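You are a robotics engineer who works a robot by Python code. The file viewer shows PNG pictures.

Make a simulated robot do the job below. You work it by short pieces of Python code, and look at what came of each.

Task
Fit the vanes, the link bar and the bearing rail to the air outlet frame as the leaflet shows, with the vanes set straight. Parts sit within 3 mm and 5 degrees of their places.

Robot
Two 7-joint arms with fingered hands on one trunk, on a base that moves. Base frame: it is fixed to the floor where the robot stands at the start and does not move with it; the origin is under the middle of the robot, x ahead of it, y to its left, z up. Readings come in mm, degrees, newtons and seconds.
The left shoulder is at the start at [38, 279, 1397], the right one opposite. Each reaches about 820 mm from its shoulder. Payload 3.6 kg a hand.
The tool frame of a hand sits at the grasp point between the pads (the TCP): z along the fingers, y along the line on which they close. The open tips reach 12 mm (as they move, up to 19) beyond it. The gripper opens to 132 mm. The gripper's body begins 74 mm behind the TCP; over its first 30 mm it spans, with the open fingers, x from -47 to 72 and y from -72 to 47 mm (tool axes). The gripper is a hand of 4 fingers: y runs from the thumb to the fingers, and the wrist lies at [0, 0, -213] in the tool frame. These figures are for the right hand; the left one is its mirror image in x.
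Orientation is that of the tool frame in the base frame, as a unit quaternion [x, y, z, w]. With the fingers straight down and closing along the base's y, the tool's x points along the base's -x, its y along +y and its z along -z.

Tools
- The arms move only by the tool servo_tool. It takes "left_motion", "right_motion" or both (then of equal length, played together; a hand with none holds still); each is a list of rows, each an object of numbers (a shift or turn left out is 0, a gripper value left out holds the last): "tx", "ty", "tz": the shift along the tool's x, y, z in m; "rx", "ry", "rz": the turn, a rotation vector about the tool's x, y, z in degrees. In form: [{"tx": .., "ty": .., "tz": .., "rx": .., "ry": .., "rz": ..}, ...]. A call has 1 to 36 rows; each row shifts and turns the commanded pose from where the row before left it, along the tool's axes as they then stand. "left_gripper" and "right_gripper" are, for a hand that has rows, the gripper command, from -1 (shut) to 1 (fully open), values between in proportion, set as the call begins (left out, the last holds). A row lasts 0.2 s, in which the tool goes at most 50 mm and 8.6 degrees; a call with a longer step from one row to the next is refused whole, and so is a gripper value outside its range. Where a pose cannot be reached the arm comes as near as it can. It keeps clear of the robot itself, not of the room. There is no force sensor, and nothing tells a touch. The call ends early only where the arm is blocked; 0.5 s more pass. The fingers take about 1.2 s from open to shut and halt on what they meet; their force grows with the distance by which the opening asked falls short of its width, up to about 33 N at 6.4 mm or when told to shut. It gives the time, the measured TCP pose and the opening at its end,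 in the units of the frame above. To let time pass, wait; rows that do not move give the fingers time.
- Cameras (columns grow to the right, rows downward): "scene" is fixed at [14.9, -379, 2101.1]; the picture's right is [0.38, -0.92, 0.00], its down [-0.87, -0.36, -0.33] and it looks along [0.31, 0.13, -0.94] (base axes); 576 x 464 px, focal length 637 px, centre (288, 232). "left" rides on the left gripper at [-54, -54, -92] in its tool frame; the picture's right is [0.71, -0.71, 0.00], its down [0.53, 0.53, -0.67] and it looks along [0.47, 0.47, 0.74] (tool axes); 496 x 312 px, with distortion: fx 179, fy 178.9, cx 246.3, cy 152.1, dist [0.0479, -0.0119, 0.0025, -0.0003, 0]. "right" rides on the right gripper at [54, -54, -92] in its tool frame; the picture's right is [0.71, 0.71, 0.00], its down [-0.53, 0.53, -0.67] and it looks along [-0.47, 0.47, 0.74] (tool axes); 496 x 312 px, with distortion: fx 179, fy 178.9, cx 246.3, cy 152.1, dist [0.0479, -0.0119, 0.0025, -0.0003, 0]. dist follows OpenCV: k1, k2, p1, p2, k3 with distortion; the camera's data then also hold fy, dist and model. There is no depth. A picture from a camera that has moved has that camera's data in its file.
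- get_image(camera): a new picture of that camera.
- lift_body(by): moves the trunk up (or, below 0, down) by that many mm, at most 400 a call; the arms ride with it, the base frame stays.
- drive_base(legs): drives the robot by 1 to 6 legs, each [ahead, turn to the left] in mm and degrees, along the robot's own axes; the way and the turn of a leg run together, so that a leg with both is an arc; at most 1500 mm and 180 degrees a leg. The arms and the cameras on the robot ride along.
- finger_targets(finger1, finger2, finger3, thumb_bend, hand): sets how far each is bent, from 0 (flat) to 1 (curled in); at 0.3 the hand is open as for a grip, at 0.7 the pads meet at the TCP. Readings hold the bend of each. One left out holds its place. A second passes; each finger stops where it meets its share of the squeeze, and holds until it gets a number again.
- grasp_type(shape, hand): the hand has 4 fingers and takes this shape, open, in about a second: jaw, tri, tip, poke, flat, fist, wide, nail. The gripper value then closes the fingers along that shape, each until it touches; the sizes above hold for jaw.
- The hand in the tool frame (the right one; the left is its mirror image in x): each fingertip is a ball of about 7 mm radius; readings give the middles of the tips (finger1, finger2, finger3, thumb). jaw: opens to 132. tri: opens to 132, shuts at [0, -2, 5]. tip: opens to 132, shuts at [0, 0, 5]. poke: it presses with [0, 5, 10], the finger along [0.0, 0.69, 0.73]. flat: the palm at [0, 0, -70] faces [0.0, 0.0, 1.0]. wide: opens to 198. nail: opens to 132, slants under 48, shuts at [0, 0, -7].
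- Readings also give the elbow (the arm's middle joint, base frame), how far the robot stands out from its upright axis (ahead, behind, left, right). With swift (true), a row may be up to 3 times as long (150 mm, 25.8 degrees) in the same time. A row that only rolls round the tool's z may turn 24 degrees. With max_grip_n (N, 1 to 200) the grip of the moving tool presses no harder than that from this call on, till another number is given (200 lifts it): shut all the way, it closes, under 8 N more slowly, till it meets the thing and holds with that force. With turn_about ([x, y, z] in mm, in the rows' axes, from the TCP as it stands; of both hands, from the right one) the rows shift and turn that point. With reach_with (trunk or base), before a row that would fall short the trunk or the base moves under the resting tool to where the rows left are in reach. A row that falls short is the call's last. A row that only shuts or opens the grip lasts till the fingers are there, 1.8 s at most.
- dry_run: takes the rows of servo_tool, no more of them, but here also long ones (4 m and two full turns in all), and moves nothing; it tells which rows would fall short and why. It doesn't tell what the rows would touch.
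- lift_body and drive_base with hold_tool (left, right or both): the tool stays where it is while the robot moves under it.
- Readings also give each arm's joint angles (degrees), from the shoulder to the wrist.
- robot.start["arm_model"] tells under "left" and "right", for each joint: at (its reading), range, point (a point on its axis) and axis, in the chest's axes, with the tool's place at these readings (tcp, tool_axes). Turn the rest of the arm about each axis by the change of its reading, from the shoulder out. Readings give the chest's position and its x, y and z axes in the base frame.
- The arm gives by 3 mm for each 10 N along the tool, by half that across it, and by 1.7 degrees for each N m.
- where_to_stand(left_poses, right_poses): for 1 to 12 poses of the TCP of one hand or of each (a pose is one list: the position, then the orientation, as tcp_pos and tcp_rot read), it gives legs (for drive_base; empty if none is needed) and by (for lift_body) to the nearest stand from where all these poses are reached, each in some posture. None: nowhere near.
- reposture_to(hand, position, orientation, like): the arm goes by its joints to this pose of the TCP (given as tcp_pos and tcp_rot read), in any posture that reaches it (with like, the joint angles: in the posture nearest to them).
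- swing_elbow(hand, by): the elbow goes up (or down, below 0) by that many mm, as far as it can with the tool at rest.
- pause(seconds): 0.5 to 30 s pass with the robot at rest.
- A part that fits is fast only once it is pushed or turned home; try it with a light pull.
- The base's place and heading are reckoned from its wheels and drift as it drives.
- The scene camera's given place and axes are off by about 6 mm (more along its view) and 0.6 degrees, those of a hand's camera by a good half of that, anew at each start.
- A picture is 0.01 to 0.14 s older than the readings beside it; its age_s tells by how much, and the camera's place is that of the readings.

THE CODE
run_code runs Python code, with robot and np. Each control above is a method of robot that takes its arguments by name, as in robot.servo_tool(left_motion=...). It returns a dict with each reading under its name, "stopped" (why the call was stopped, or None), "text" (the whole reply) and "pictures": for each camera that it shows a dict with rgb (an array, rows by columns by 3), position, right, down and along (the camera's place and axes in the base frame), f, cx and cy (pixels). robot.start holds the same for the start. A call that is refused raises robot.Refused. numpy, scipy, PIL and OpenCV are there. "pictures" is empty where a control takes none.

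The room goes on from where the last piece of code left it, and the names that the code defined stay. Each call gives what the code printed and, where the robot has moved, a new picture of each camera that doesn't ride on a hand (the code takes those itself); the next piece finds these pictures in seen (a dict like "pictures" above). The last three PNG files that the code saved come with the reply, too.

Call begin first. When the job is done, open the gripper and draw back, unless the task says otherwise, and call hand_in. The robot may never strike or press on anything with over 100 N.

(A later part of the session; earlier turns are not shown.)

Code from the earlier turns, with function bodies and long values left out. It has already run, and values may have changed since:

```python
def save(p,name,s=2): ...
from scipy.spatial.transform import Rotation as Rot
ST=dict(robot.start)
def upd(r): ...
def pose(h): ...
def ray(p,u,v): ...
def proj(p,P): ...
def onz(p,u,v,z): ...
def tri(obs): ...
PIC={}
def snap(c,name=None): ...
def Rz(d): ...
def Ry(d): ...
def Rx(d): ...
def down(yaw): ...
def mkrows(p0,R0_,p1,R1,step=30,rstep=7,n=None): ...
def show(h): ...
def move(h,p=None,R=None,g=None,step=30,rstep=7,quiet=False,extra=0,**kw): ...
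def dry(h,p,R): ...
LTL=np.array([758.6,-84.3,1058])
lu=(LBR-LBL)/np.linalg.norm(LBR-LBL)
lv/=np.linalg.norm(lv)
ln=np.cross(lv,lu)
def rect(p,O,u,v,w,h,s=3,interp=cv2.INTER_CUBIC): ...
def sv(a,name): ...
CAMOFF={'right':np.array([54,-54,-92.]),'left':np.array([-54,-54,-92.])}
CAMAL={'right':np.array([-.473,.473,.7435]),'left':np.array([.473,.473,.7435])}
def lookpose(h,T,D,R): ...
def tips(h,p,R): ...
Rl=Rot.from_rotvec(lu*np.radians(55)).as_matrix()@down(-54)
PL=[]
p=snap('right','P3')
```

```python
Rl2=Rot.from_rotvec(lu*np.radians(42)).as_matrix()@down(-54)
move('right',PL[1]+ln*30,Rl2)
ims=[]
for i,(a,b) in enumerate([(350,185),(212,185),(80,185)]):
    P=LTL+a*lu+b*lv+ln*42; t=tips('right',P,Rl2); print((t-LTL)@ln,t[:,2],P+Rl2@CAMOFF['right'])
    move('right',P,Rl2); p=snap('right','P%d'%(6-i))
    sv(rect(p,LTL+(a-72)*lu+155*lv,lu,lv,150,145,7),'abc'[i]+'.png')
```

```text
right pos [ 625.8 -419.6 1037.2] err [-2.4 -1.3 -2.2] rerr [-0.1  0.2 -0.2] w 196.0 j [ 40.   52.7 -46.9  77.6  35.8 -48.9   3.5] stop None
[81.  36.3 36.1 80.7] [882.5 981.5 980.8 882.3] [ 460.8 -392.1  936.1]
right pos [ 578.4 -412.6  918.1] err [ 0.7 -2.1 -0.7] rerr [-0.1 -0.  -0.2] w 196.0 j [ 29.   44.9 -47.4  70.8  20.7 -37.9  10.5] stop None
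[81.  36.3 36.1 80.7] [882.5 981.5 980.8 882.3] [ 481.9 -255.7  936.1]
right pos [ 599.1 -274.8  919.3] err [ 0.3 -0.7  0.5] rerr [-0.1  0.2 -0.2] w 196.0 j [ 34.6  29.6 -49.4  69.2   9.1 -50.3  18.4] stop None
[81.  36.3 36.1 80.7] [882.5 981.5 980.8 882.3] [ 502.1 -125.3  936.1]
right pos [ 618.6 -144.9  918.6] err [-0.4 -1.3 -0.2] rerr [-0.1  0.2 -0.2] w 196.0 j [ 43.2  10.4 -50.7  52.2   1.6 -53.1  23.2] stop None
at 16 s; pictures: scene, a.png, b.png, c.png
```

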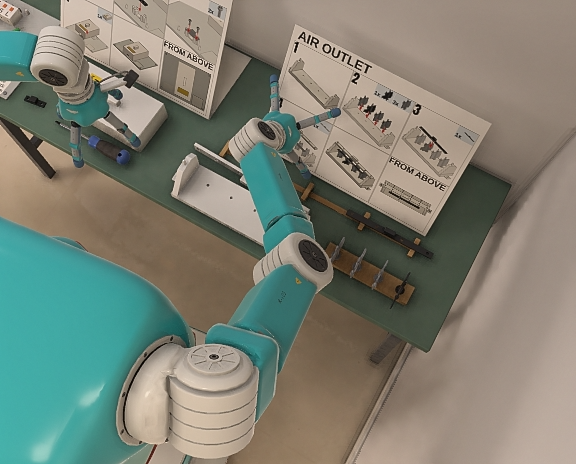

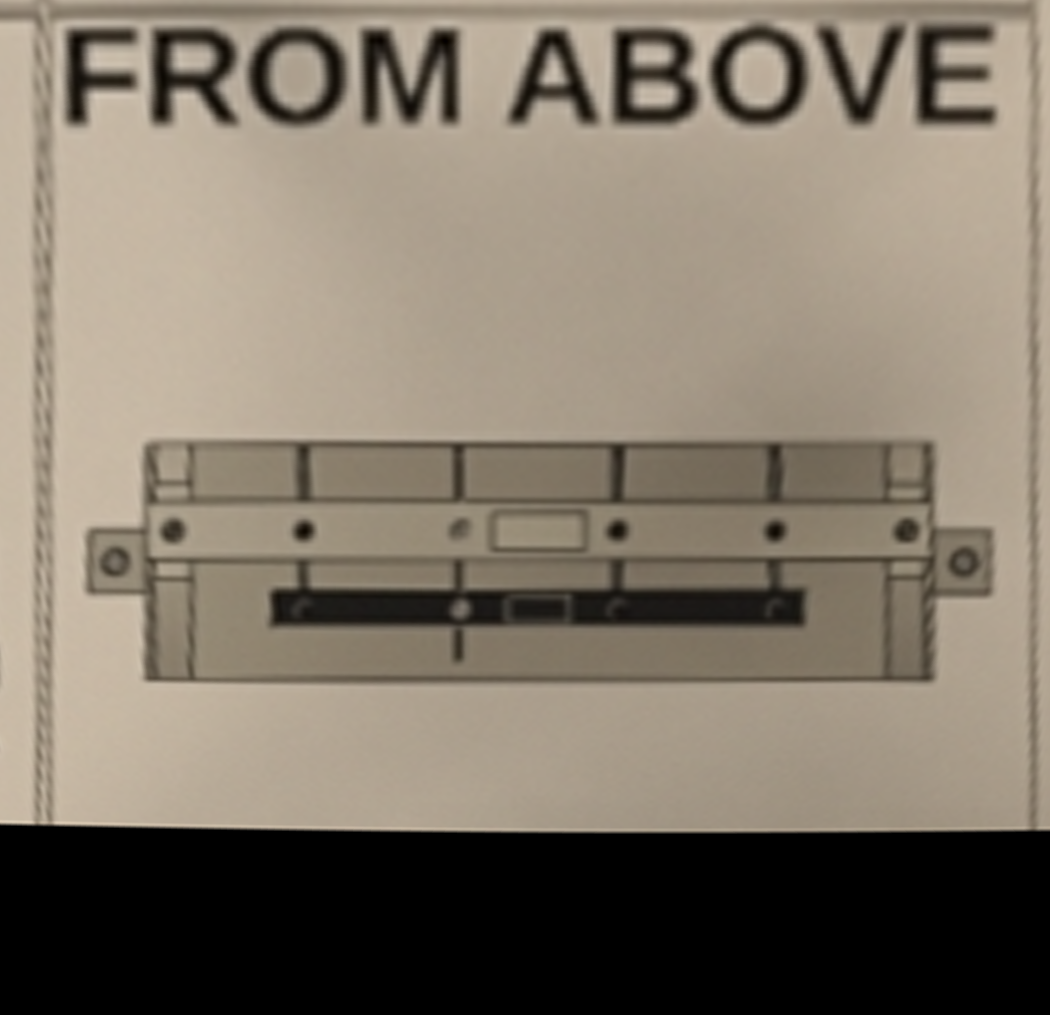

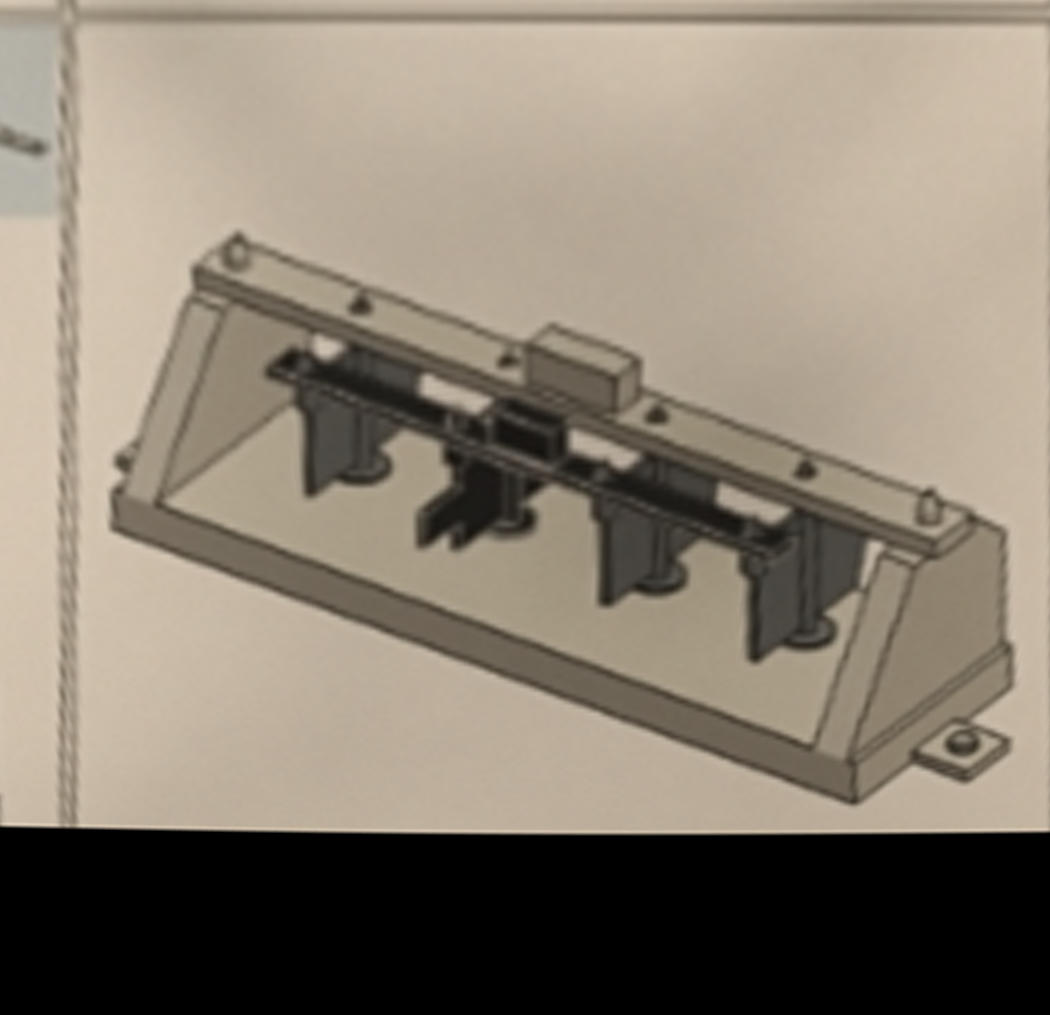

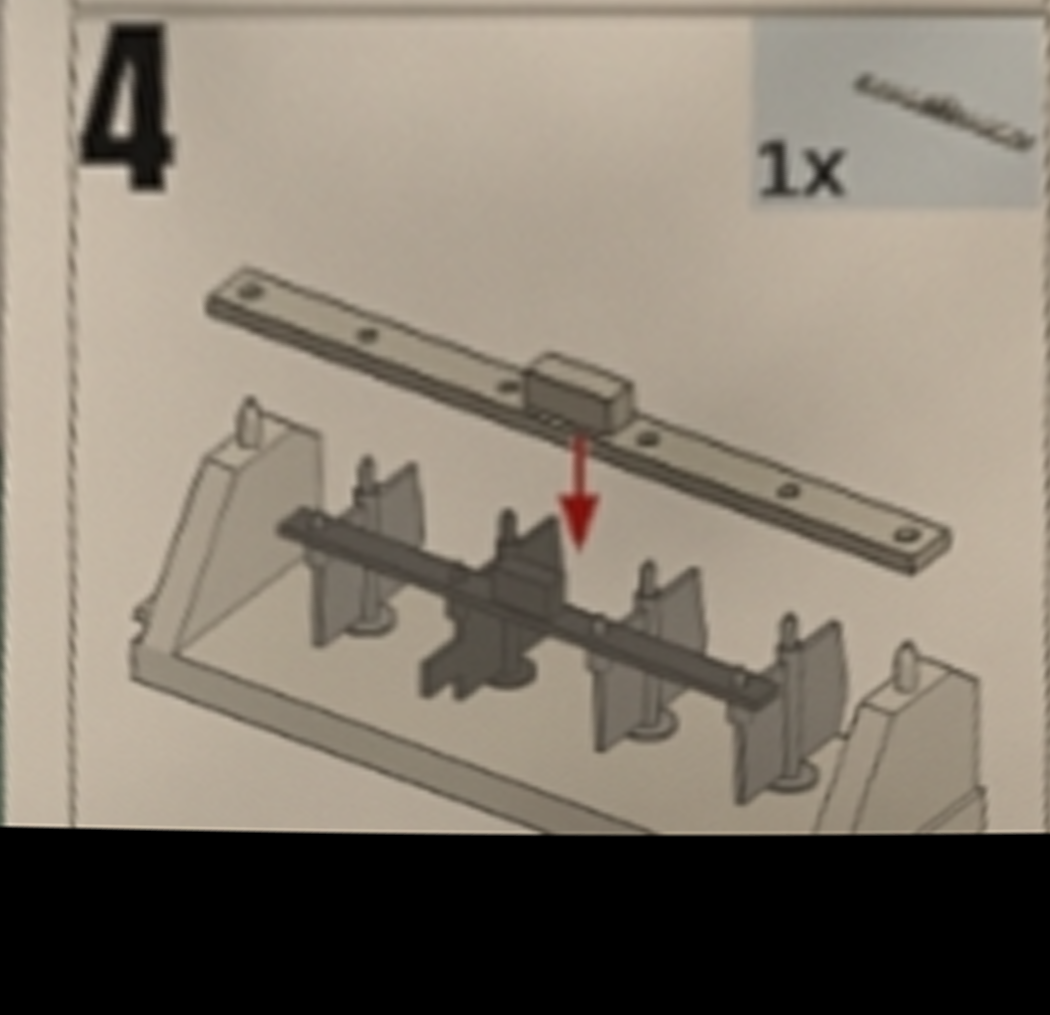

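```python
move('right',[540,-130,980],Rl2)
move('right',[490,-110,950],down(-50))
p=snap('right','F1'); save(p,'a.png',3)
move('right',[490,-230,950],down(-50))
p=snap('right','F2'); save(p,'b.png',3)
move('right',[470,-380,950],down(-50))
p=snap('right','F3'); save(p,'c.png',3)
```

```text
right pos [ 541.3 -132.2  979.9] err [ 1.3 -2.2 -0.1] rerr [-0.1  0.2 -0.2] w 196.0 j [ 35.2  19.  -52.4  86.8   0.2 -76.1  25.4] stop None
right pos [ 487.6 -110.9  950.5] err [-2.4 -0.9  0.5] rerr [-0.2  0.2 -0.2] w 196.0 j [ 44.3  11.8 -41.9  66.1  38.1 -91.8   3.3] stop None
right pos [ 488.3 -231.7  951.8] err [-1.7 -1.7  1.8] rerr [-0.1  0.1 -0.2] w 196.0 j [ 37.3  26.3 -36.8  75.7  42.7 -92.2  -5. ] stop None
right pos [ 469.6 -380.5  948.7] err [-0.4 -0.5 -1.3] rerr [-0.1  0.1 -0.2] w 196.0 j [ 29.6  42.3 -30.9  78.1  50.9 -87.6 -18.1] stop None
at 22 s; pictures: scene, a.png, b.png, c.png
```

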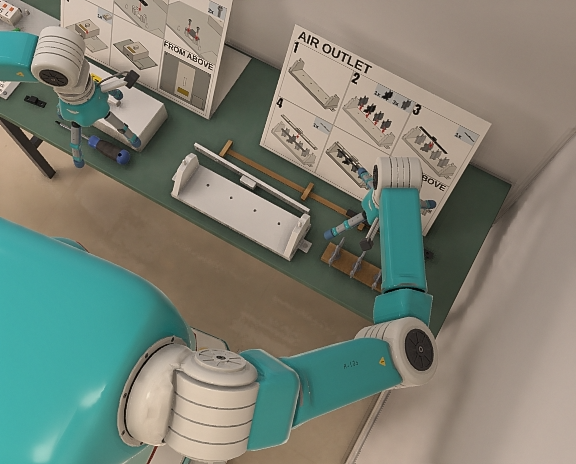

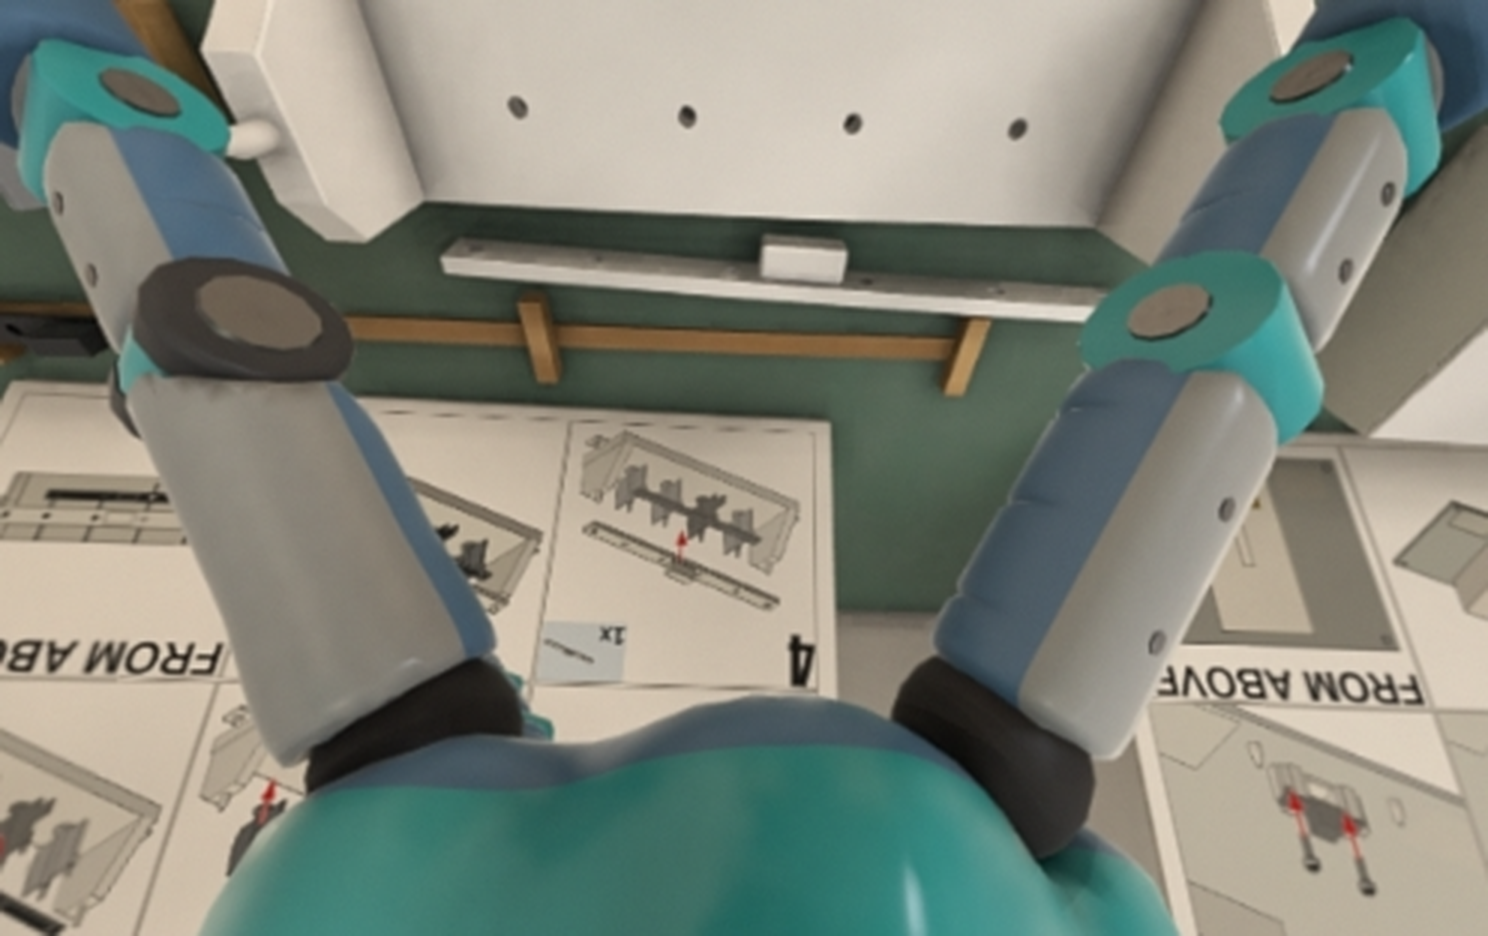

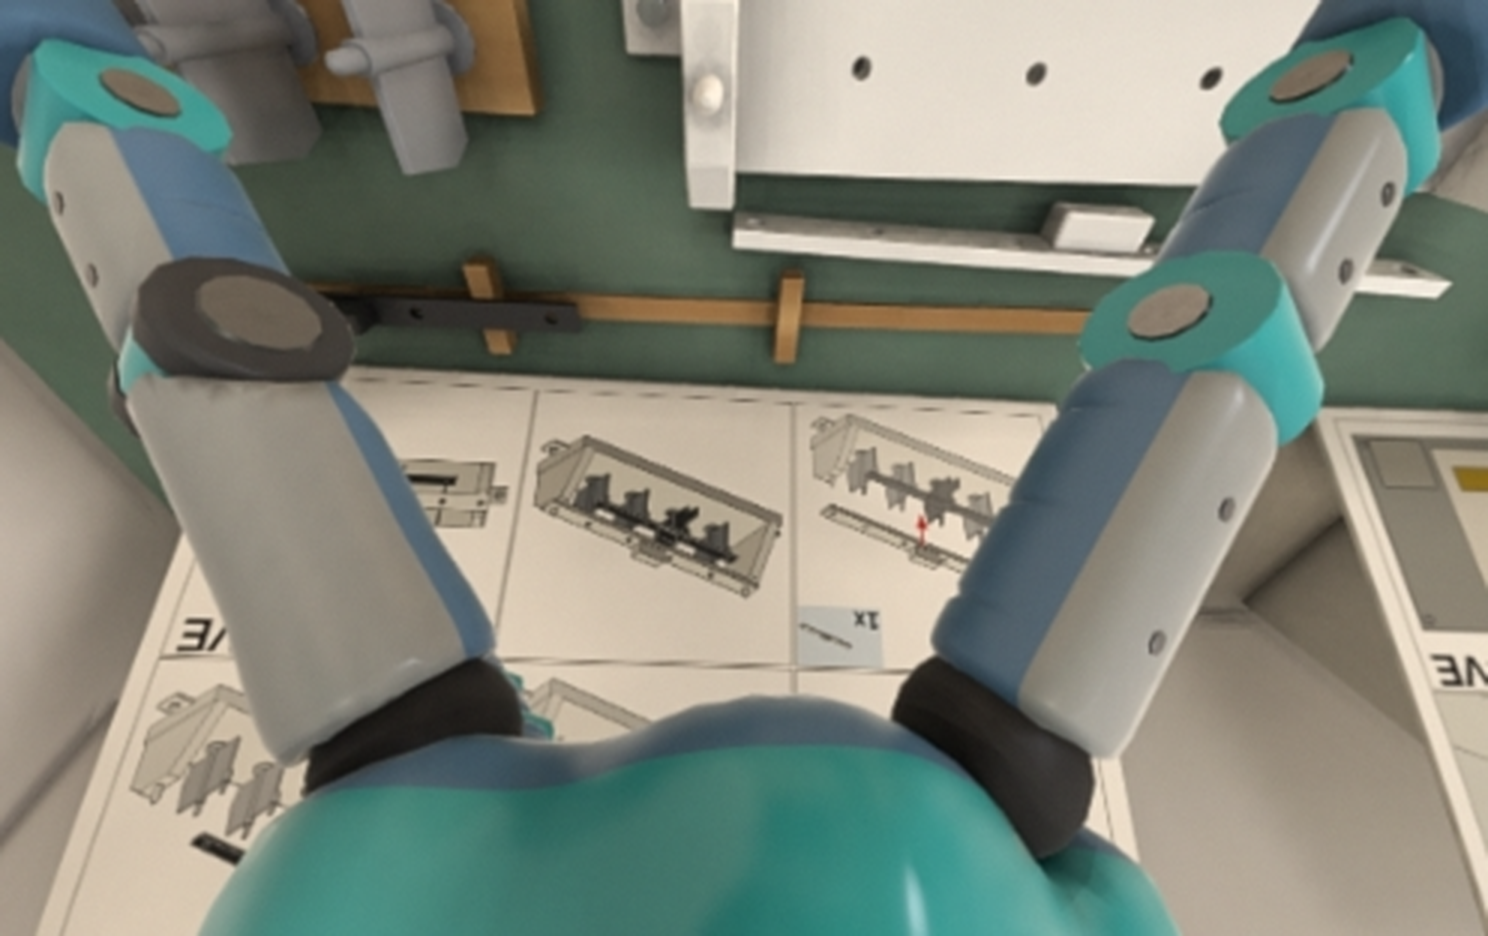

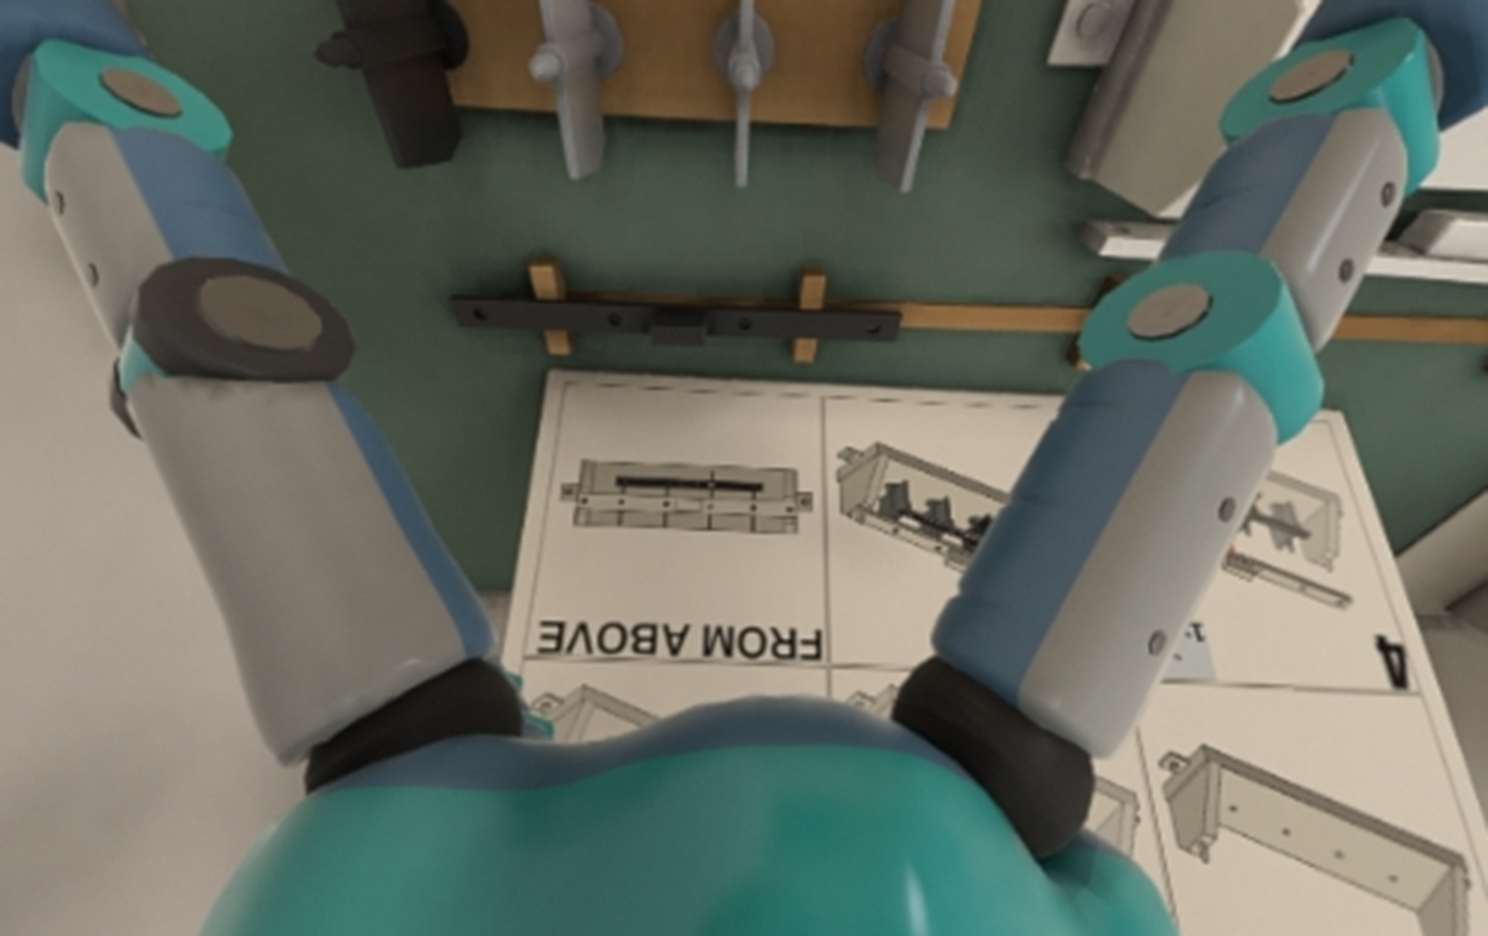

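```python
move('right',[400,-390,940],down(-50))
p=snap('right','V1'); save(p,'a.png',3)
move('right',[400,-300,940],down(-50))
p=snap('right','V2'); save(p,'b.png',3)
move('right',[410,-100,940],down(-50))
p=snap('right','F4'); save(p,'c.png',3)
```

```text
right pos [ 399.6 -391.1  940.7] err [-0.4 -1.1  0.7] rerr [-0.2  0.1 -0.2] w 196.0 j [ 17.4  48.4 -28.7  94.3  50.6 -87.2 -12.7] stop None
right pos [ 399.7 -302.   939. ] err [-0.3 -2.  -1. ] rerr [-0.2  0.2 -0.2] w 196.0 j [ 21.4  39.8 -34.5  97.8  44.7 -92.2  -2.3] stop None
right pos [ 411.3 -101.1  942.3] err [ 1.3 -1.1  2.3] rerr [-0.2  0.1 -0.2] w 196.0 j [ 34.3  14.4 -45.8  85.5  34.6 -97.5  13. ] stop None
at 26 s; pictures: scene, a.png, b.png, c.png
```

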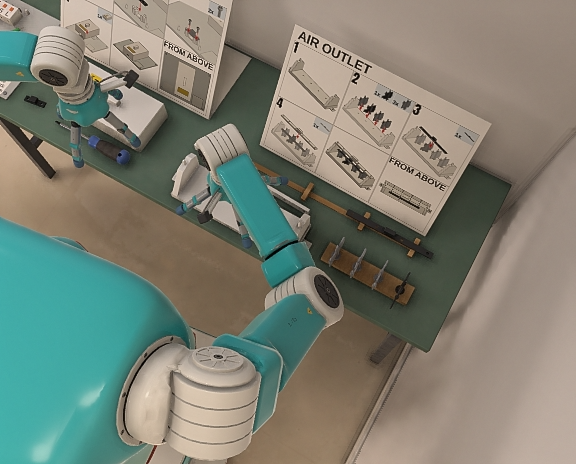

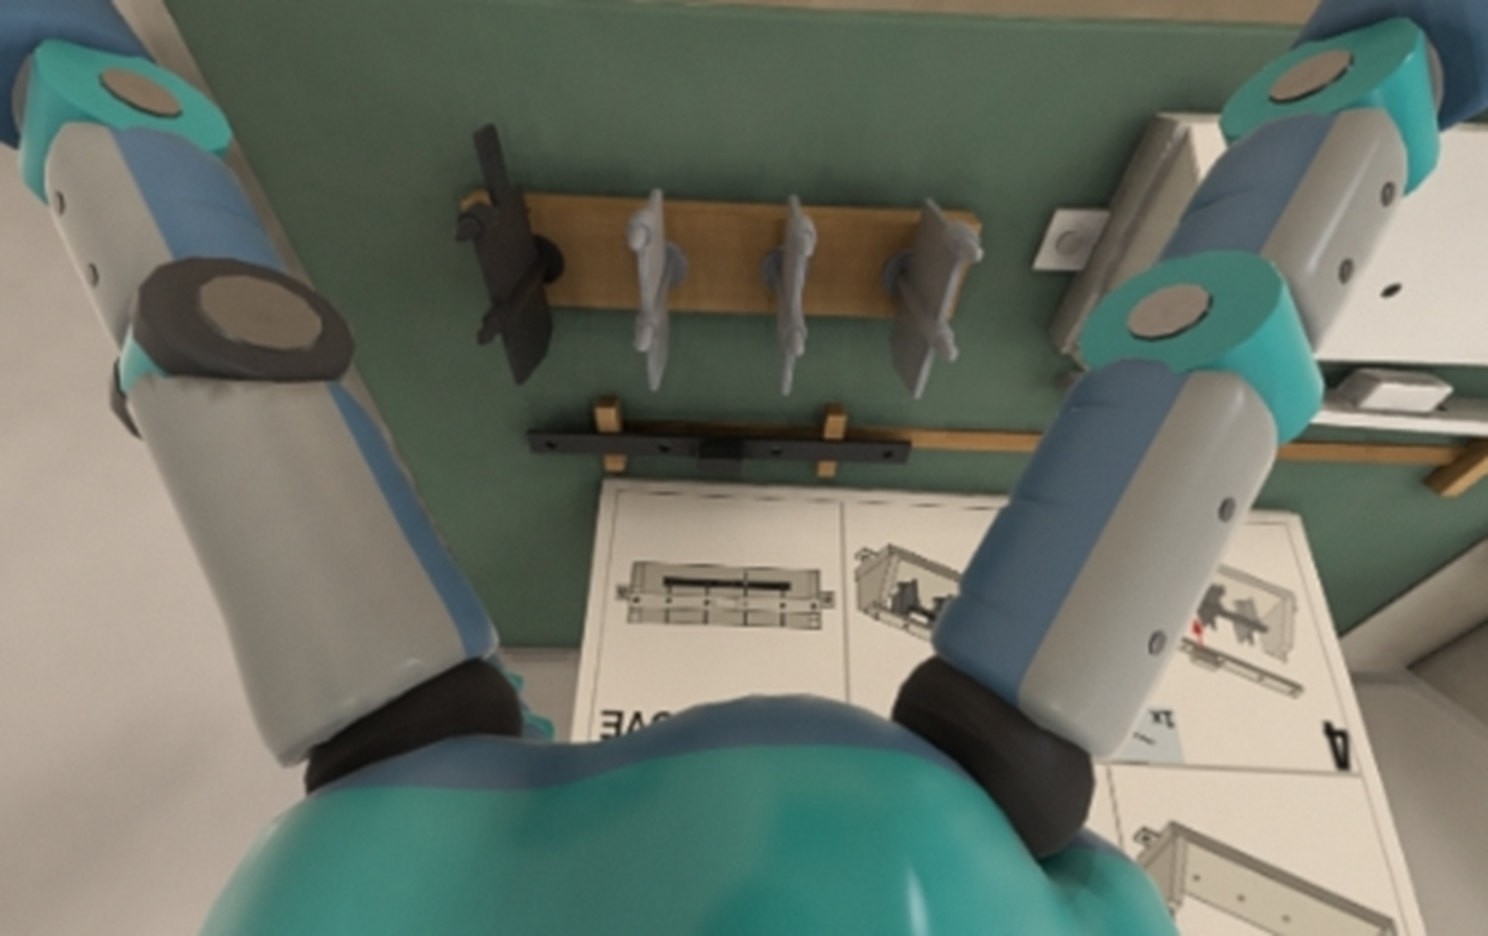

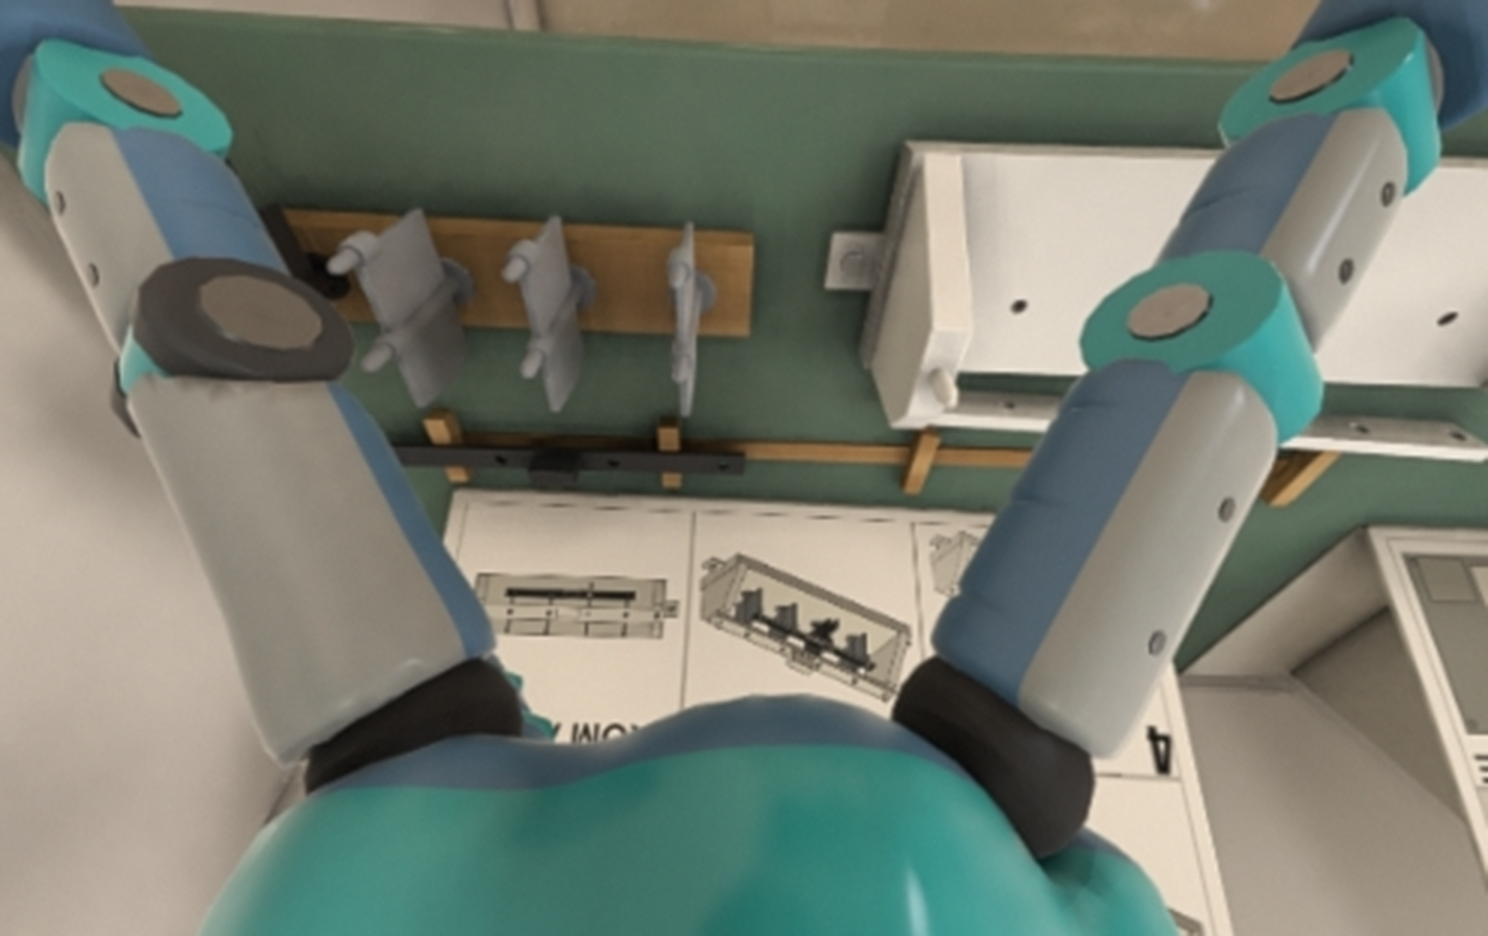

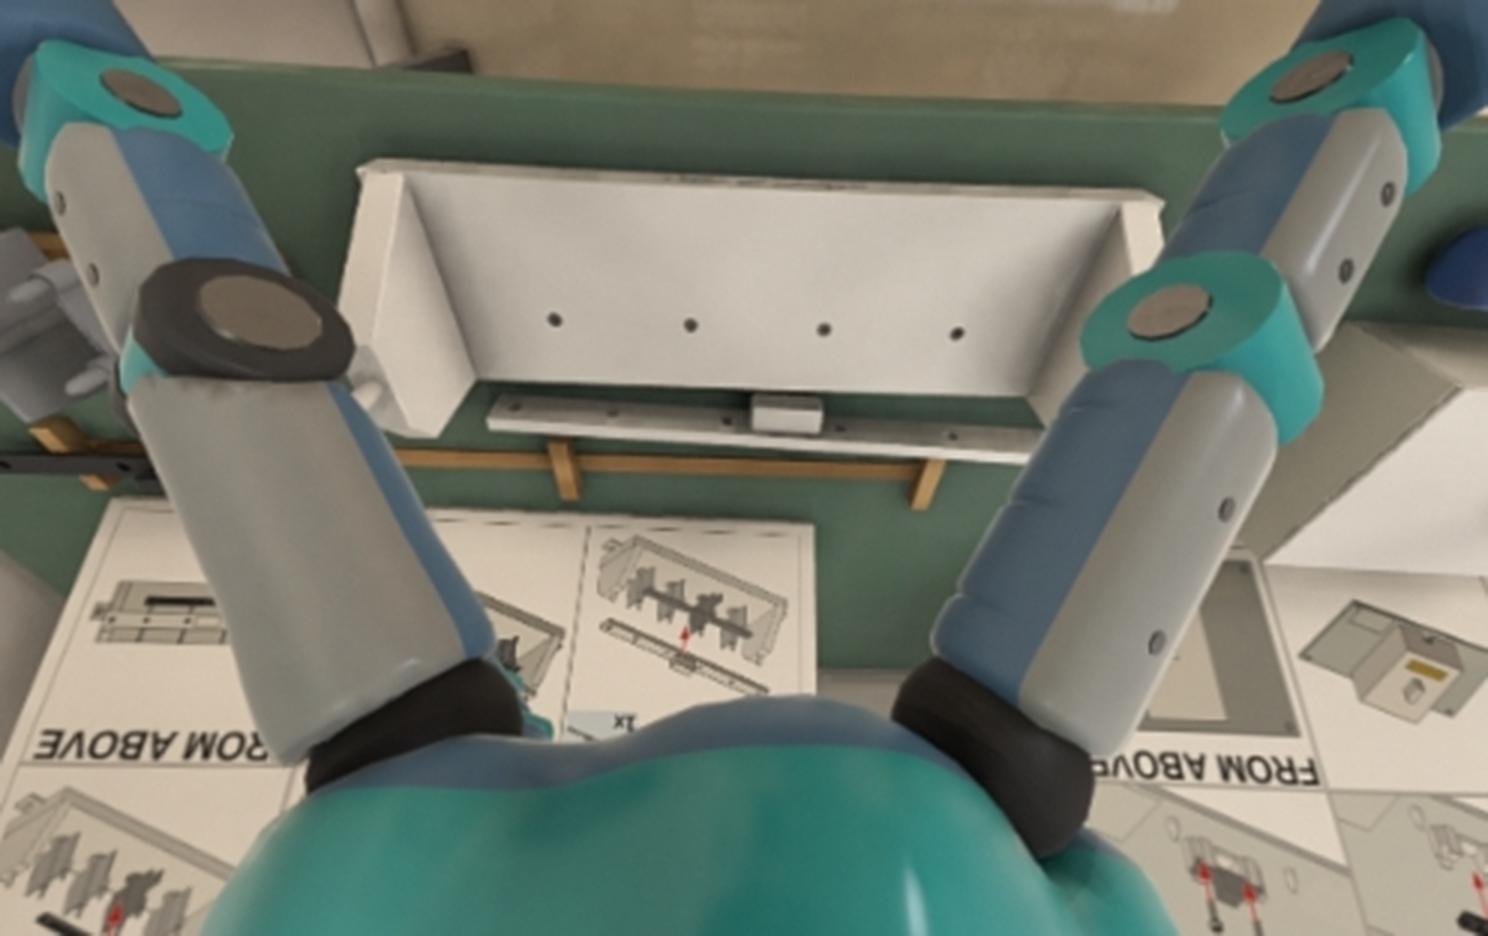

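```python
def P3(n,u,v,s=3): return (PIC[n],(u+.5)/s-.5,(v+.5)/s-.5)
H=[tri([P3('F1',1017,128),P3('F4',957,333),P3('V2',1448,318)]),
   tri([P3('F1',852,123),P3('F4',824,329),P3('F2',1211,78)]),
   tri([P3('F1',687,116),P3('F4',690,325),P3('F2',1036,73)]),
   tri([P3('F1',517,107),P3('F4',555,319),P3('F2',861,68),P3('V2',1019,305)])]
for h in H: print(h)
H=np.array([h[0] for h in H])
CAL=[]
C=H.mean(0)
views=[(-50,0,0,[450,-90,935]),(-95,0,0,[450,-110,935]),(-140,0,0,[450,-120,935]),(-140,0,15,[450,-90,950]),(-95,15,0,[450,-90,950]),(-50,0,-18,[470,-90,950]),(-50,-18,0,[440,-90,950]),(-50,0,15,[420,-90,950]),(-5,0,0,[440,-100,935]),(40,0,0,[450,-70,935]),(40,15,0,[450,-70,960]),(-20,0,0,[400,-120,1020])]
for yaw,rx,ry,P in views:
    R=Rx(rx)@Ry(ry)@down(yaw); t=tips('right',np.array(P),R); print(yaw,rx,ry,t[:,2].min(),((t-LTL)@ln).min())
```

```text
(array([464.6,  -6.4, 812.9]), [0.62, 0.52, 0.12])
(array([457. , -66.1, 813.1]), [0.63, 0.57, 0.07])
(array([ 449.2, -125.8,  813.7]), [0.27, 0.38, 0.2])
(array([ 441.6, -185.4,  813.1]), [0.59, 0.55, 0.15, 0.61])
-50 0 0 951.1 142.97175720652308
-95 0 0 951.1 118.23511736592363
-140 0 0 951.1 138.90332821722345
-140 0 15 946.1003671680527 139.36120034815212
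-95 15 0 940.1900533642951 126.35430544134037
-50 0 -18 940.7793033777377 150.68257158164806
-50 -18 0 941.8660110061107 157.1317363516221
-50 0 15 946.7803546266332 165.2599772178183
-5 0 0 951.1 127.98120877454862
40 0 0 951.1 145.44188271536186
40 15 0 955.0038896644976 147.2005529843719
-20 0 0 1036.1 203.632610263376
at 26 s; pictures: none, as the robot has not moved
```

```python
from scipy import ndimage as ndi
def blob(p,uv,r=7,dark=True):
    g=p['rgb'].astype(float).mean(2); u,v=int(round(uv[0])),int(round(uv[1]))
    if u-r<0 or v-r<0 or u+r>=g.shape[1] or v+r>=g.shape[0]: return None
    w=g[v-r:v+r+1,u-r:u+r+1]; ring=np.r_[w[0],w[-1],w[:,0],w[:,-1]]
    bg=np.median(ring)
    if bg<120 or ring.std()>12: return None
    d=bg-w
    if d.max()<50: return None
    m=np.clip(d/(0.55*d.max()),0,1); m[d<0.15*d.max()]=0
    yy,xx=np.mgrid[-r:r+1,-r:r+1]
    return np.array([u+(m*xx).sum()/m.sum(),v+(m*yy).sum()/m.sum()])
for i,(yaw,rx,ry,P) in enumerate(views):
    R=Rx(rx)@Ry(ry)@down(yaw)
    move('right',P,R,extra=2); p=snap('right','C%d'%i); CAL.append(p)
for n in ['F1','F2','F4','V2']: CAL.append(PIC[n])
OBS=[]
for i,p in enumerate(CAL):
    uv=proj(p,H); s=''
    for j in range(4):
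        b=blob(p,uv[j],8)
        if b is not None:
            b=blob(p,b,7)
            if b is not None: OBS.append((i,j,b)); s+=' %d:%s'%(j,b-uv[j])
    print(i,s)
```

```text
right pos [449.7 -89.3 937.2] err [-0.3  0.7  2.2] rerr [-0.2  0.2 -0.2] w 196.0 j [ 39.7  11.  -44.7  73.3  35.6 -93.2   8.8] stop None
right pos [ 450.2 -110.4  934.7] err [ 0.2 -0.4 -0.3] rerr [0.1 0.4 0.1] w 196.0 j [ 33.9   7.9 -34.2  75.1  26.3 -97.3  45.3] stop None
right pos [ 449.3 -121.1  936.5] err [-0.7 -1.1  1.5] rerr [-0.4 -0.  -0. ] w 196.0 j [  29.4    1.9  -23.6   76.6   14.4 -101.    81.6] stop None
right pos [449.3 -91.2 951.3] err [-0.7 -1.2  1.3] rerr [ 0.2  0.3 -0. ] w 196.0 j [  42.3   -3.5  -18.3   55.4   20.8 -106.7   80.1] stop None
right pos [448.9 -91.  951.4] err [-1.1 -1.   1.4] rerr [-0.2  0.1  0.2] w 196.0 j [ 29.5   7.5 -26.   80.   32.9 -93.4  39.7] stop None
right pos [470.  -90.4 950.8] err [ 0.  -0.4  0.8] rerr [-0.1  0.3 -0.2] w 196.0 j [ 34.6  14.2 -47.9  85.8  20.6 -86.3  14.6] stop None
right pos [439.8 -91.2 950.2] err [-0.2 -1.2  0.2] rerr [-0.   0.3 -0. ] w 196.0 j [  44.9    3.6  -49.7   66.    26.2 -105.4   12.8] stop None
right pos [419.4 -91.1 950.2] err [-0.6 -1.1  0.2] rerr [0.1 0.1 0.1] w 196.0 j [  40.9    6.8  -37.4   66.8   40.9 -104.8    3.6] stop None
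right pos [ 440.1 -101.1  935.3] err [ 0.1 -1.1  0.3] rerr [ 0.1 -0.   0.3] w 196.0 j [ 39.9  15.3 -49.3  77.4  39.9 -91.6 -33. ] stop None
right pos [449.5 -71.1 936. ] err [-0.5 -1.1  1. ] rerr [-0.2  0.2 -0.1] w 196.0 j [ 47.8  13.8 -58.4  70.5  47.6 -85.8 -72.9] stop None
right pos [449.4 -70.8 959.9] err [-0.6 -0.8 -0.1] rerr [-0.5  0.1 -0.2] w 196.0 j [ 42.5  20.7 -51.   80.2  54.6 -79.8 -77.7] stop None
right pos [ 398.6 -121.6 1020.3] err [-1.4 -1.6  0.3] rerr [-0.3 -0.2 -0.3] w 196.0 j [  39.9   23.8  -47.3  101.    46.8 -105.6   -7.2] stop None
0  0:[-0.2 -0.3] 1:[-0.2 -0.2] 2:[-0.3 -0.5] 3:[-0.4 -0.5]
1  1:[-1.8 -1.8] 2:[-1.7 -1.6] 3:[-1.8 -1.1]
2  1:[-4.3 -3.5] 2:[-3.4 -2.1] 3:[-2.9 -1.3]
3  1:[-3.1 -2.8] 2:[-2.8 -2.1] 3:[-2.5 -1.2]
4  0:[-1.6 -1.6] 1:[-1.8 -1.6] 2:[-1.7 -1.6] 3:[-1.8 -1.2]
5  0:[-0.7  0.9] 1:[-0.3  0.6] 2:[0.1 0.3] 3:[0.1 0.7]
6  0:[ 0.4 -0.2] 1:[ 0.5 -0.5] 2:[ 0.3 -0.7] 3:[ 0.2 -0.4]
7  0:[ 0.1 -0.3] 1:[ 0.  -0.3] 2:[ 0.  -0.4] 3:[-0.1 -0.2]
8  1:[-2.5  2.1] 2:[-2.4  2.4] 3:[-2.7  3.5]
9  0:[-2.4  2.5] 1:[-2.8  2.9]
10  0:[-2.1  2.8] 1:[-2.5  4.3]
11  1:[-0.6  0.9] 2:[-0.4  1.2] 3:[-0.5  1.5]
12  0:[-0.4  0.4] 1:[-0.4  0.2] 2:[-0.2  0.1] 3:[-0.3  0.2]
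13  2:[-0.1  0. ] 3:[-0.1  0. ]
14  0:[0.3 0.2] 1:[0.3 0.1] 2:[0.4 0.1] 3:[0.2 0.4]
15  0:[-0.   0.2] 3:[ 0.2 -0.1]
at 47 s; pictures: scene
```

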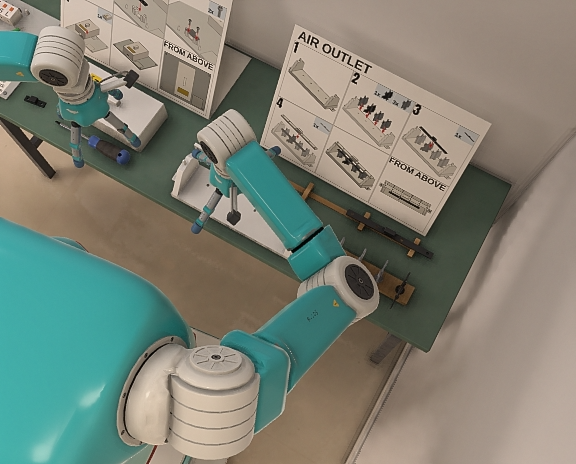

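```python
from scipy.optimize import least_squares
np.set_printoptions(precision=2,suppress=True)
def corr(p,x):
    q=dict(p); Rc=np.stack([p['right'],p['down'],p['along']],1)
    U,_,Vt=np.linalg.svd(Rc);Rc=U@Vt
    q['position']=np.array(p['position'])+Rc@x[:3]
    R2=Rc@Rot.from_rotvec(np.radians(x[3:6])).as_matrix()
    q['right'],q['down'],q['along']=R2.T
    return q
def holes(y):
    a=np.array([np.sin(np.radians(y[3])),np.cos(np.radians(y[3])),0])
    return y[:3]+np.outer([1.5,.5,-.5,-1.5],a)*y[4]
def res(x):
    Hh=holes(x[6:11]); r=[]
    cs=[corr(p,x) for p in CAL]
    for i,j,b in OBS: r+=list(proj(cs[i],Hh[j])[0]-b)
    return np.r_[r,x[:3]/3*.4,x[3:6]/.35*.4]
x0=np.r_[np.zeros(6),C,7.3,60]
s=least_squares(res,x0); print(s.x, np.sqrt(np.mean(s.fun**2)))
cov=np.linalg.inv(s.jac.T@s.jac)*np.mean(s.fun**2); print(np.sqrt(np.diag(cov)))
for (i,j,b),r in zip(OBS,s.fun[:-6].reshape(-1,2)): print(i,j,r,end='; ')
XC={'right':s.x[:6].copy()}; HY=s.x[6:11].copy(); print(holes(HY))
# camera in tool frame
for p in CAL[:6]:
    t,R=p['tcp']; print(R.T@(p['position']-t), R.T@p['along']*100)
```

```text
[  3.83  -0.13  -0.38   0.04  -0.06   0.04 453.01 -92.68 813.45   7.36
  60.16] 0.47535534431835125
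[0.46 0.8  0.38 0.17 0.09 0.08 0.12 0.12 0.51 0.09 0.11]
0 0 [-0.12  0.46]; 0 1 [-0.1   0.34]; 0 2 [0.01 0.49]; 0 3 [-0.07  0.72]; 1 1 [ 0.45 -0.5 ]; 1 2 [ 0.32 -0.24]; 1 3 [ 0.4 -0.1]; 2 1 [-0.06 -0.26]; 2 2 [ 0.01 -0.43]; 2 3 [ 0.09 -0.21]; 3 1 [-0.32 -0.09]; 3 2 [ 0.08 -0.04]; 3 3 [ 0.04 -0.16]; 4 0 [ 0.4  -0.49]; 4 1 [ 0.47 -0.2 ]; 4 2 [ 0.44 -0.1 ]; 4 3 [ 0.52 -0.09]; 5 0 [ 0.18 -0.5 ]; 5 1 [-0.16 -0.33]; 5 2 [-0.52 -0.25]; 5 3 [-0.66 -0.18]; 6 0 [-0.57  0.8 ]; 6 1 [-0.81  0.95]; 6 2 [-0.61  0.96]; 6 3 [-0.84  0.89]; 7 0 [-0.3   0.42]; 7 1 [-0.24  0.34]; 7 2 [-0.18  0.35]; 7 3 [-0.21  0.34]; 8 1 [ 1.62 -0.25]; 8 2 [ 1.69 -0.16]; 8 3 [ 2.12 -0.15]; 9 0 [ 0.21 -0.13]; 9 1 [0.21 0.27]; 10 0 [-0.11 -0.34]; 10 1 [-0.28 -0.63]; 11 1 [0.31 0.06]; 11 2 [ 0.19 -0.14]; 11 3 [ 0.22 -0.12]; 12 0 [ 0.08 -0.27]; 12 1 [ 0.   -0.11]; 12 2 [-0.11 -0.01]; 12 3 [-0.15  0.01]; 13 2 [-0.52 -0.09]; 13 3 [-0.46  0.08]; 14 0 [-0.53  0.05]; 14 1 [-0.6   0.01]; 14 2 [-0.64 -0.12]; 14 3 [-0.56 -0.12]; 15 0 [ 0.24 -0.21]; 15 3 [-0.43  0.13]; [[ 464.56   -3.19  813.45]
 [ 456.86  -62.85  813.45]
 [ 449.16 -122.51  813.45]
 [ 441.46 -182.17  813.45]]
[ 54.28 -55.14 -90.45] [-47.24  47.34  74.35]
[ 53.01 -55.01 -91.25] [-47.17  47.21  74.46]
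[ 53.74 -53.62 -92.58] [-47.23  47.    74.57]
[ 55.24 -54.1  -91.86] [-47.24  47.37  74.33]
[ 54.19 -53.77 -90.59] [-47.59  47.01  74.33]
[ 54.28 -54.97 -89.99] [-47.13  47.46  74.33]
at 47 s; pictures: none, as the robot has not moved
```

```python
Rc_t=Rot.from_matrix([p['tcp'][1].T@np.stack([p['right'],p['down'],p['along']],1) for p in CAL]).mean().as_matrix()
pc_t=np.mean([p['tcp'][1].T@(p['position']-p['tcp'][0]) for p in CAL],0)
print(Rc_t*100,pc_t)
def from_tcp(p,t,R):
    q=dict(p); q['position']=t+R@pc_t; q['right'],q['down'],q['along']=(R@Rc_t).T; return q
cm=[(np.array(P,float),Rx(rx)@Ry(ry)@down(yaw)) for yaw,rx,ry,P in views]+[(np.array(P,float),down(-50)) for P in ([490,-110,950],[490,-230,950],[410,-100,940],[400,-300,940])]
CAL0=list(CAL)
for name,L in [('given',CAL0),('tcp',[from_tcp(p,*p['tcp']) for p in CAL0]),('cmd',[from_tcp(p,*c) for p,c in zip(CAL0,cm)])]:
    CAL=L; s=least_squares(res,x0); print(name,s.x, np.sqrt(np.mean(s.fun**2)))
CAL=CAL0
for k in range(4):
    r=robot.get_image(camera='right'); print(r['right_tcp_pos'],r['right_tcp_rot'],r['pictures']['right']['position'],r['robot x, y, heading'],r['chest position'],r['clock'])
for k in range(3):
    upd(robot.pause(seconds=1)); r=robot.get_image(camera='right'); print(r['right_tcp_pos'],r['right_tcp_rot'],r['pictures']['right']['position'],r['robot x, y, heading'],r['chest position'],r['clock'], blob(r['pictures']['right'],proj(r['pictures']['right'],H[2])[0]))
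```

```text
[[ 70.7  -52.62 -47.24]
 [ 70.72  52.6   47.25]
 [ -0.02 -66.81  74.4 ]] [ 54.28 -53.8  -91.52]
given [  3.83  -0.13  -0.38   0.04  -0.06   0.04 453.01 -92.68 813.45   7.36
  60.16] 0.47535534431835125
tcp [  2.02   0.89  -2.32  -0.3    0.21   0.19 453.25 -93.35 817.74   7.38
  59.73] 0.37692609342902855
cmd [  5.75   2.    -2.3    0.01  -0.57  -0.22 454.21 -92.27 816.06   7.41
  60.  ] 0.631175727057276
Traceback (most recent call last):
  File "code14", line 13, in <module>
    r=robot.get_image(camera='right'); print(r['right_tcp_pos'],r['right_tcp_rot'],r['pictures']['right']['position'],r['robot x, y, heading'],r['chest position'],r['clock'])
                                             ~^^^^^^^^^^^^^^^^^
KeyError: 'right_tcp_pos'
at 47 s; pictures: none, as the robot has not moved
```

```python
r=robot.get_image(camera='right'); print(r.keys(), r['text'])
for k in range(5):
    q=upd(robot.pause(seconds=1)); r=robot.get_image(camera='right'); pp=r['pictures']['right']
    print(q['right_tcp_pos'],q['right_tcp_rot'],pp['position'],pp['along']*100,q['robot x, y, heading'],q['chest position'],q['clock'], blob(pp,proj(pp,H[2])[0]))
r=move('right',[440,-100,935],down(-5)); print(r['text'], r['pictures'].keys())
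for k in range(4):
    r=robot.get_image(camera='right'); pp=r['pictures']['right']
    print(pp['position'],pp['along']*100, blob(pp,proj(corr(pp,XC['right']),holes(HY)[2])[0]),proj(corr(pp,XC['right']),holes(HY)[2])[0])
    q=upd(robot.pause(seconds=.5));print(q['right_tcp_pos'],q['right_tcp_rot'],q['robot x, y, heading'],q['chest position'],q['clock'])
```

```text
dict_keys(['stopped', 'text', 'taken', 'pictures']) taken
[398.6, -121.7, 1020.1] [0.173, 0.985, 0.0, 0.002] [ 329.7 -153.3 1113.1] [ 60.69  27.85 -74.43] [-2.7, 0.3, -0.1] [1.1, -0.2, 1384.6] 47.9 [231.   87.6]
[398.6, -121.7, 1020.1] [0.173, 0.985, 0.0, 0.002] [ 329.7 -153.3 1113.1] [ 60.69  27.84 -74.44] [-2.7, 0.3, -0.1] [1.1, -0.2, 1384.6] 48.9 [231.04  87.59]
[398.6, -121.8, 1020.1] [0.173, 0.985, 0.0, 0.002] [ 329.7 -153.3 1113.1] [ 60.69  27.84 -74.44] [-2.7, 0.3, -0.1] [1.2, -0.2, 1384.6] 49.9 [231.04  87.58]
[398.6, -121.8, 1020.1] [0.173, 0.985, 0.0, 0.002] [ 329.7 -153.3 1113.1] [ 60.69  27.84 -74.44] [-2.7, 0.3, -0.1] [1.2, -0.2, 1384.6] 50.9 [231.08  87.62]
[398.6, -121.7, 1020.1] [0.173, 0.985, 0.0, 0.002] [ 329.7 -153.3 1113.1] [ 60.69  27.85 -74.43] [-2.7, 0.3, -0.1] [1.2, -0.2, 1384.6] 51.9 [231.04  87.57]
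right pos [441.3 -99.1 936.7] err [1.3 0.9 1.7] rerr [-0.34  0.13  0.07] w 196.0 j [ 43.3  17.5 -54.7  77.1  45.  -88.9 -29.6] stop None
clock: 53.2
left_tcp_pos: [399.5, 148.7, 1079.1]
left_tcp_rot: [0.0, 1.0, 0.0, 0.0]
left_gripper_width: 131.7
left_shape: jaw
left_bend: [0.3, 0.3, 0.3, 0.3]
left_fingertips: [[-74.0, -0.5, 4.7], [-0.5, 72.6, 5.2], [72.6, 0.1, 4.4], [0.9, -72.3, 4.8]]
left_joint angles: [55.7, 39.3, -59.7, 108.5, -111.9, 96.3, -16.5]
left_elbow: [293.5, 413.5, 1272.9]
right_tcp_pos: [441.3, -99.1, 936.7]
right_tcp_rot: [0.043, 0.999, -0.003, -0.001]
right_gripper_width: 196.0
right_shape: wide
right_bend: [0.0, 0.0, 0.0, 0.06]
right_fingertips: [[103.8, -0.4, -17.2], [0.2, 104.1, -18.0], [-104.0, -0.2, -17.6], [0.4, -103.3, -16.1]]
right_joint angles: [43.3, 17.5, -54.7, 77.1, 45.0, -88.9, -29.6]
right_elbow: [261.1, -322.4, 1179.3]
right joints allow a turn about the tool's z of: [180.0, -150.0]
trunk travel left (down, up): [-661.0, 15.0]
robot x, y, heading: [-2.7, 0.3, -0.1]
stands out: [554.0, 250.0, 482.0, 398.0]
chest position: [1.3, -0.1, 1384.6]
chest axes: [[1.0, 0.0, -0.0008], [0.0, 1.0, -0.0001], [0.0008, 0.0001, 1.0]] dict_keys([])
[ 382.2 -147.6 1027.4] [ 50.97  42.75 -74.66] [222.89  71.89] [222.38  71.51]
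[439.5, -100.3, 935.5] [0.044, 0.999, -0.003, -0.001] [-2.7, 0.3, -0.1] [1.2, -0.2, 1384.6] 53.7
[ 381.9 -147.5 1027.1] [ 51.14  42.53 -74.68] [222.98  72.55] [222.41  71.9 ]
[439.5, -100.4, 935.4] [0.045, 0.999, -0.002, -0.001] [-2.7, 0.3, -0.1] [1.2, -0.2, 1384.6] 54.2
[ 381.8 -147.5 1027.1] [ 51.15  42.5  -74.69] [223.04  72.71] [222.38  72.  ]
[439.5, -100.3, 935.5] [0.045, 0.999, -0.002, -0.001] [-2.7, 0.3, -0.1] [1.2, -0.2, 1384.6] 54.7
[ 381.9 -147.5 1027.1] [ 51.16  42.5  -74.68] [223.02  72.68] [222.44  71.91]
[439.5, -100.3, 935.5] [0.045, 0.999, -0.002, -0.001] [-2.7, 0.3, -0.1] [1.2, -0.2, 1384.6] 55.2
at 55 s; pictures: scene
```

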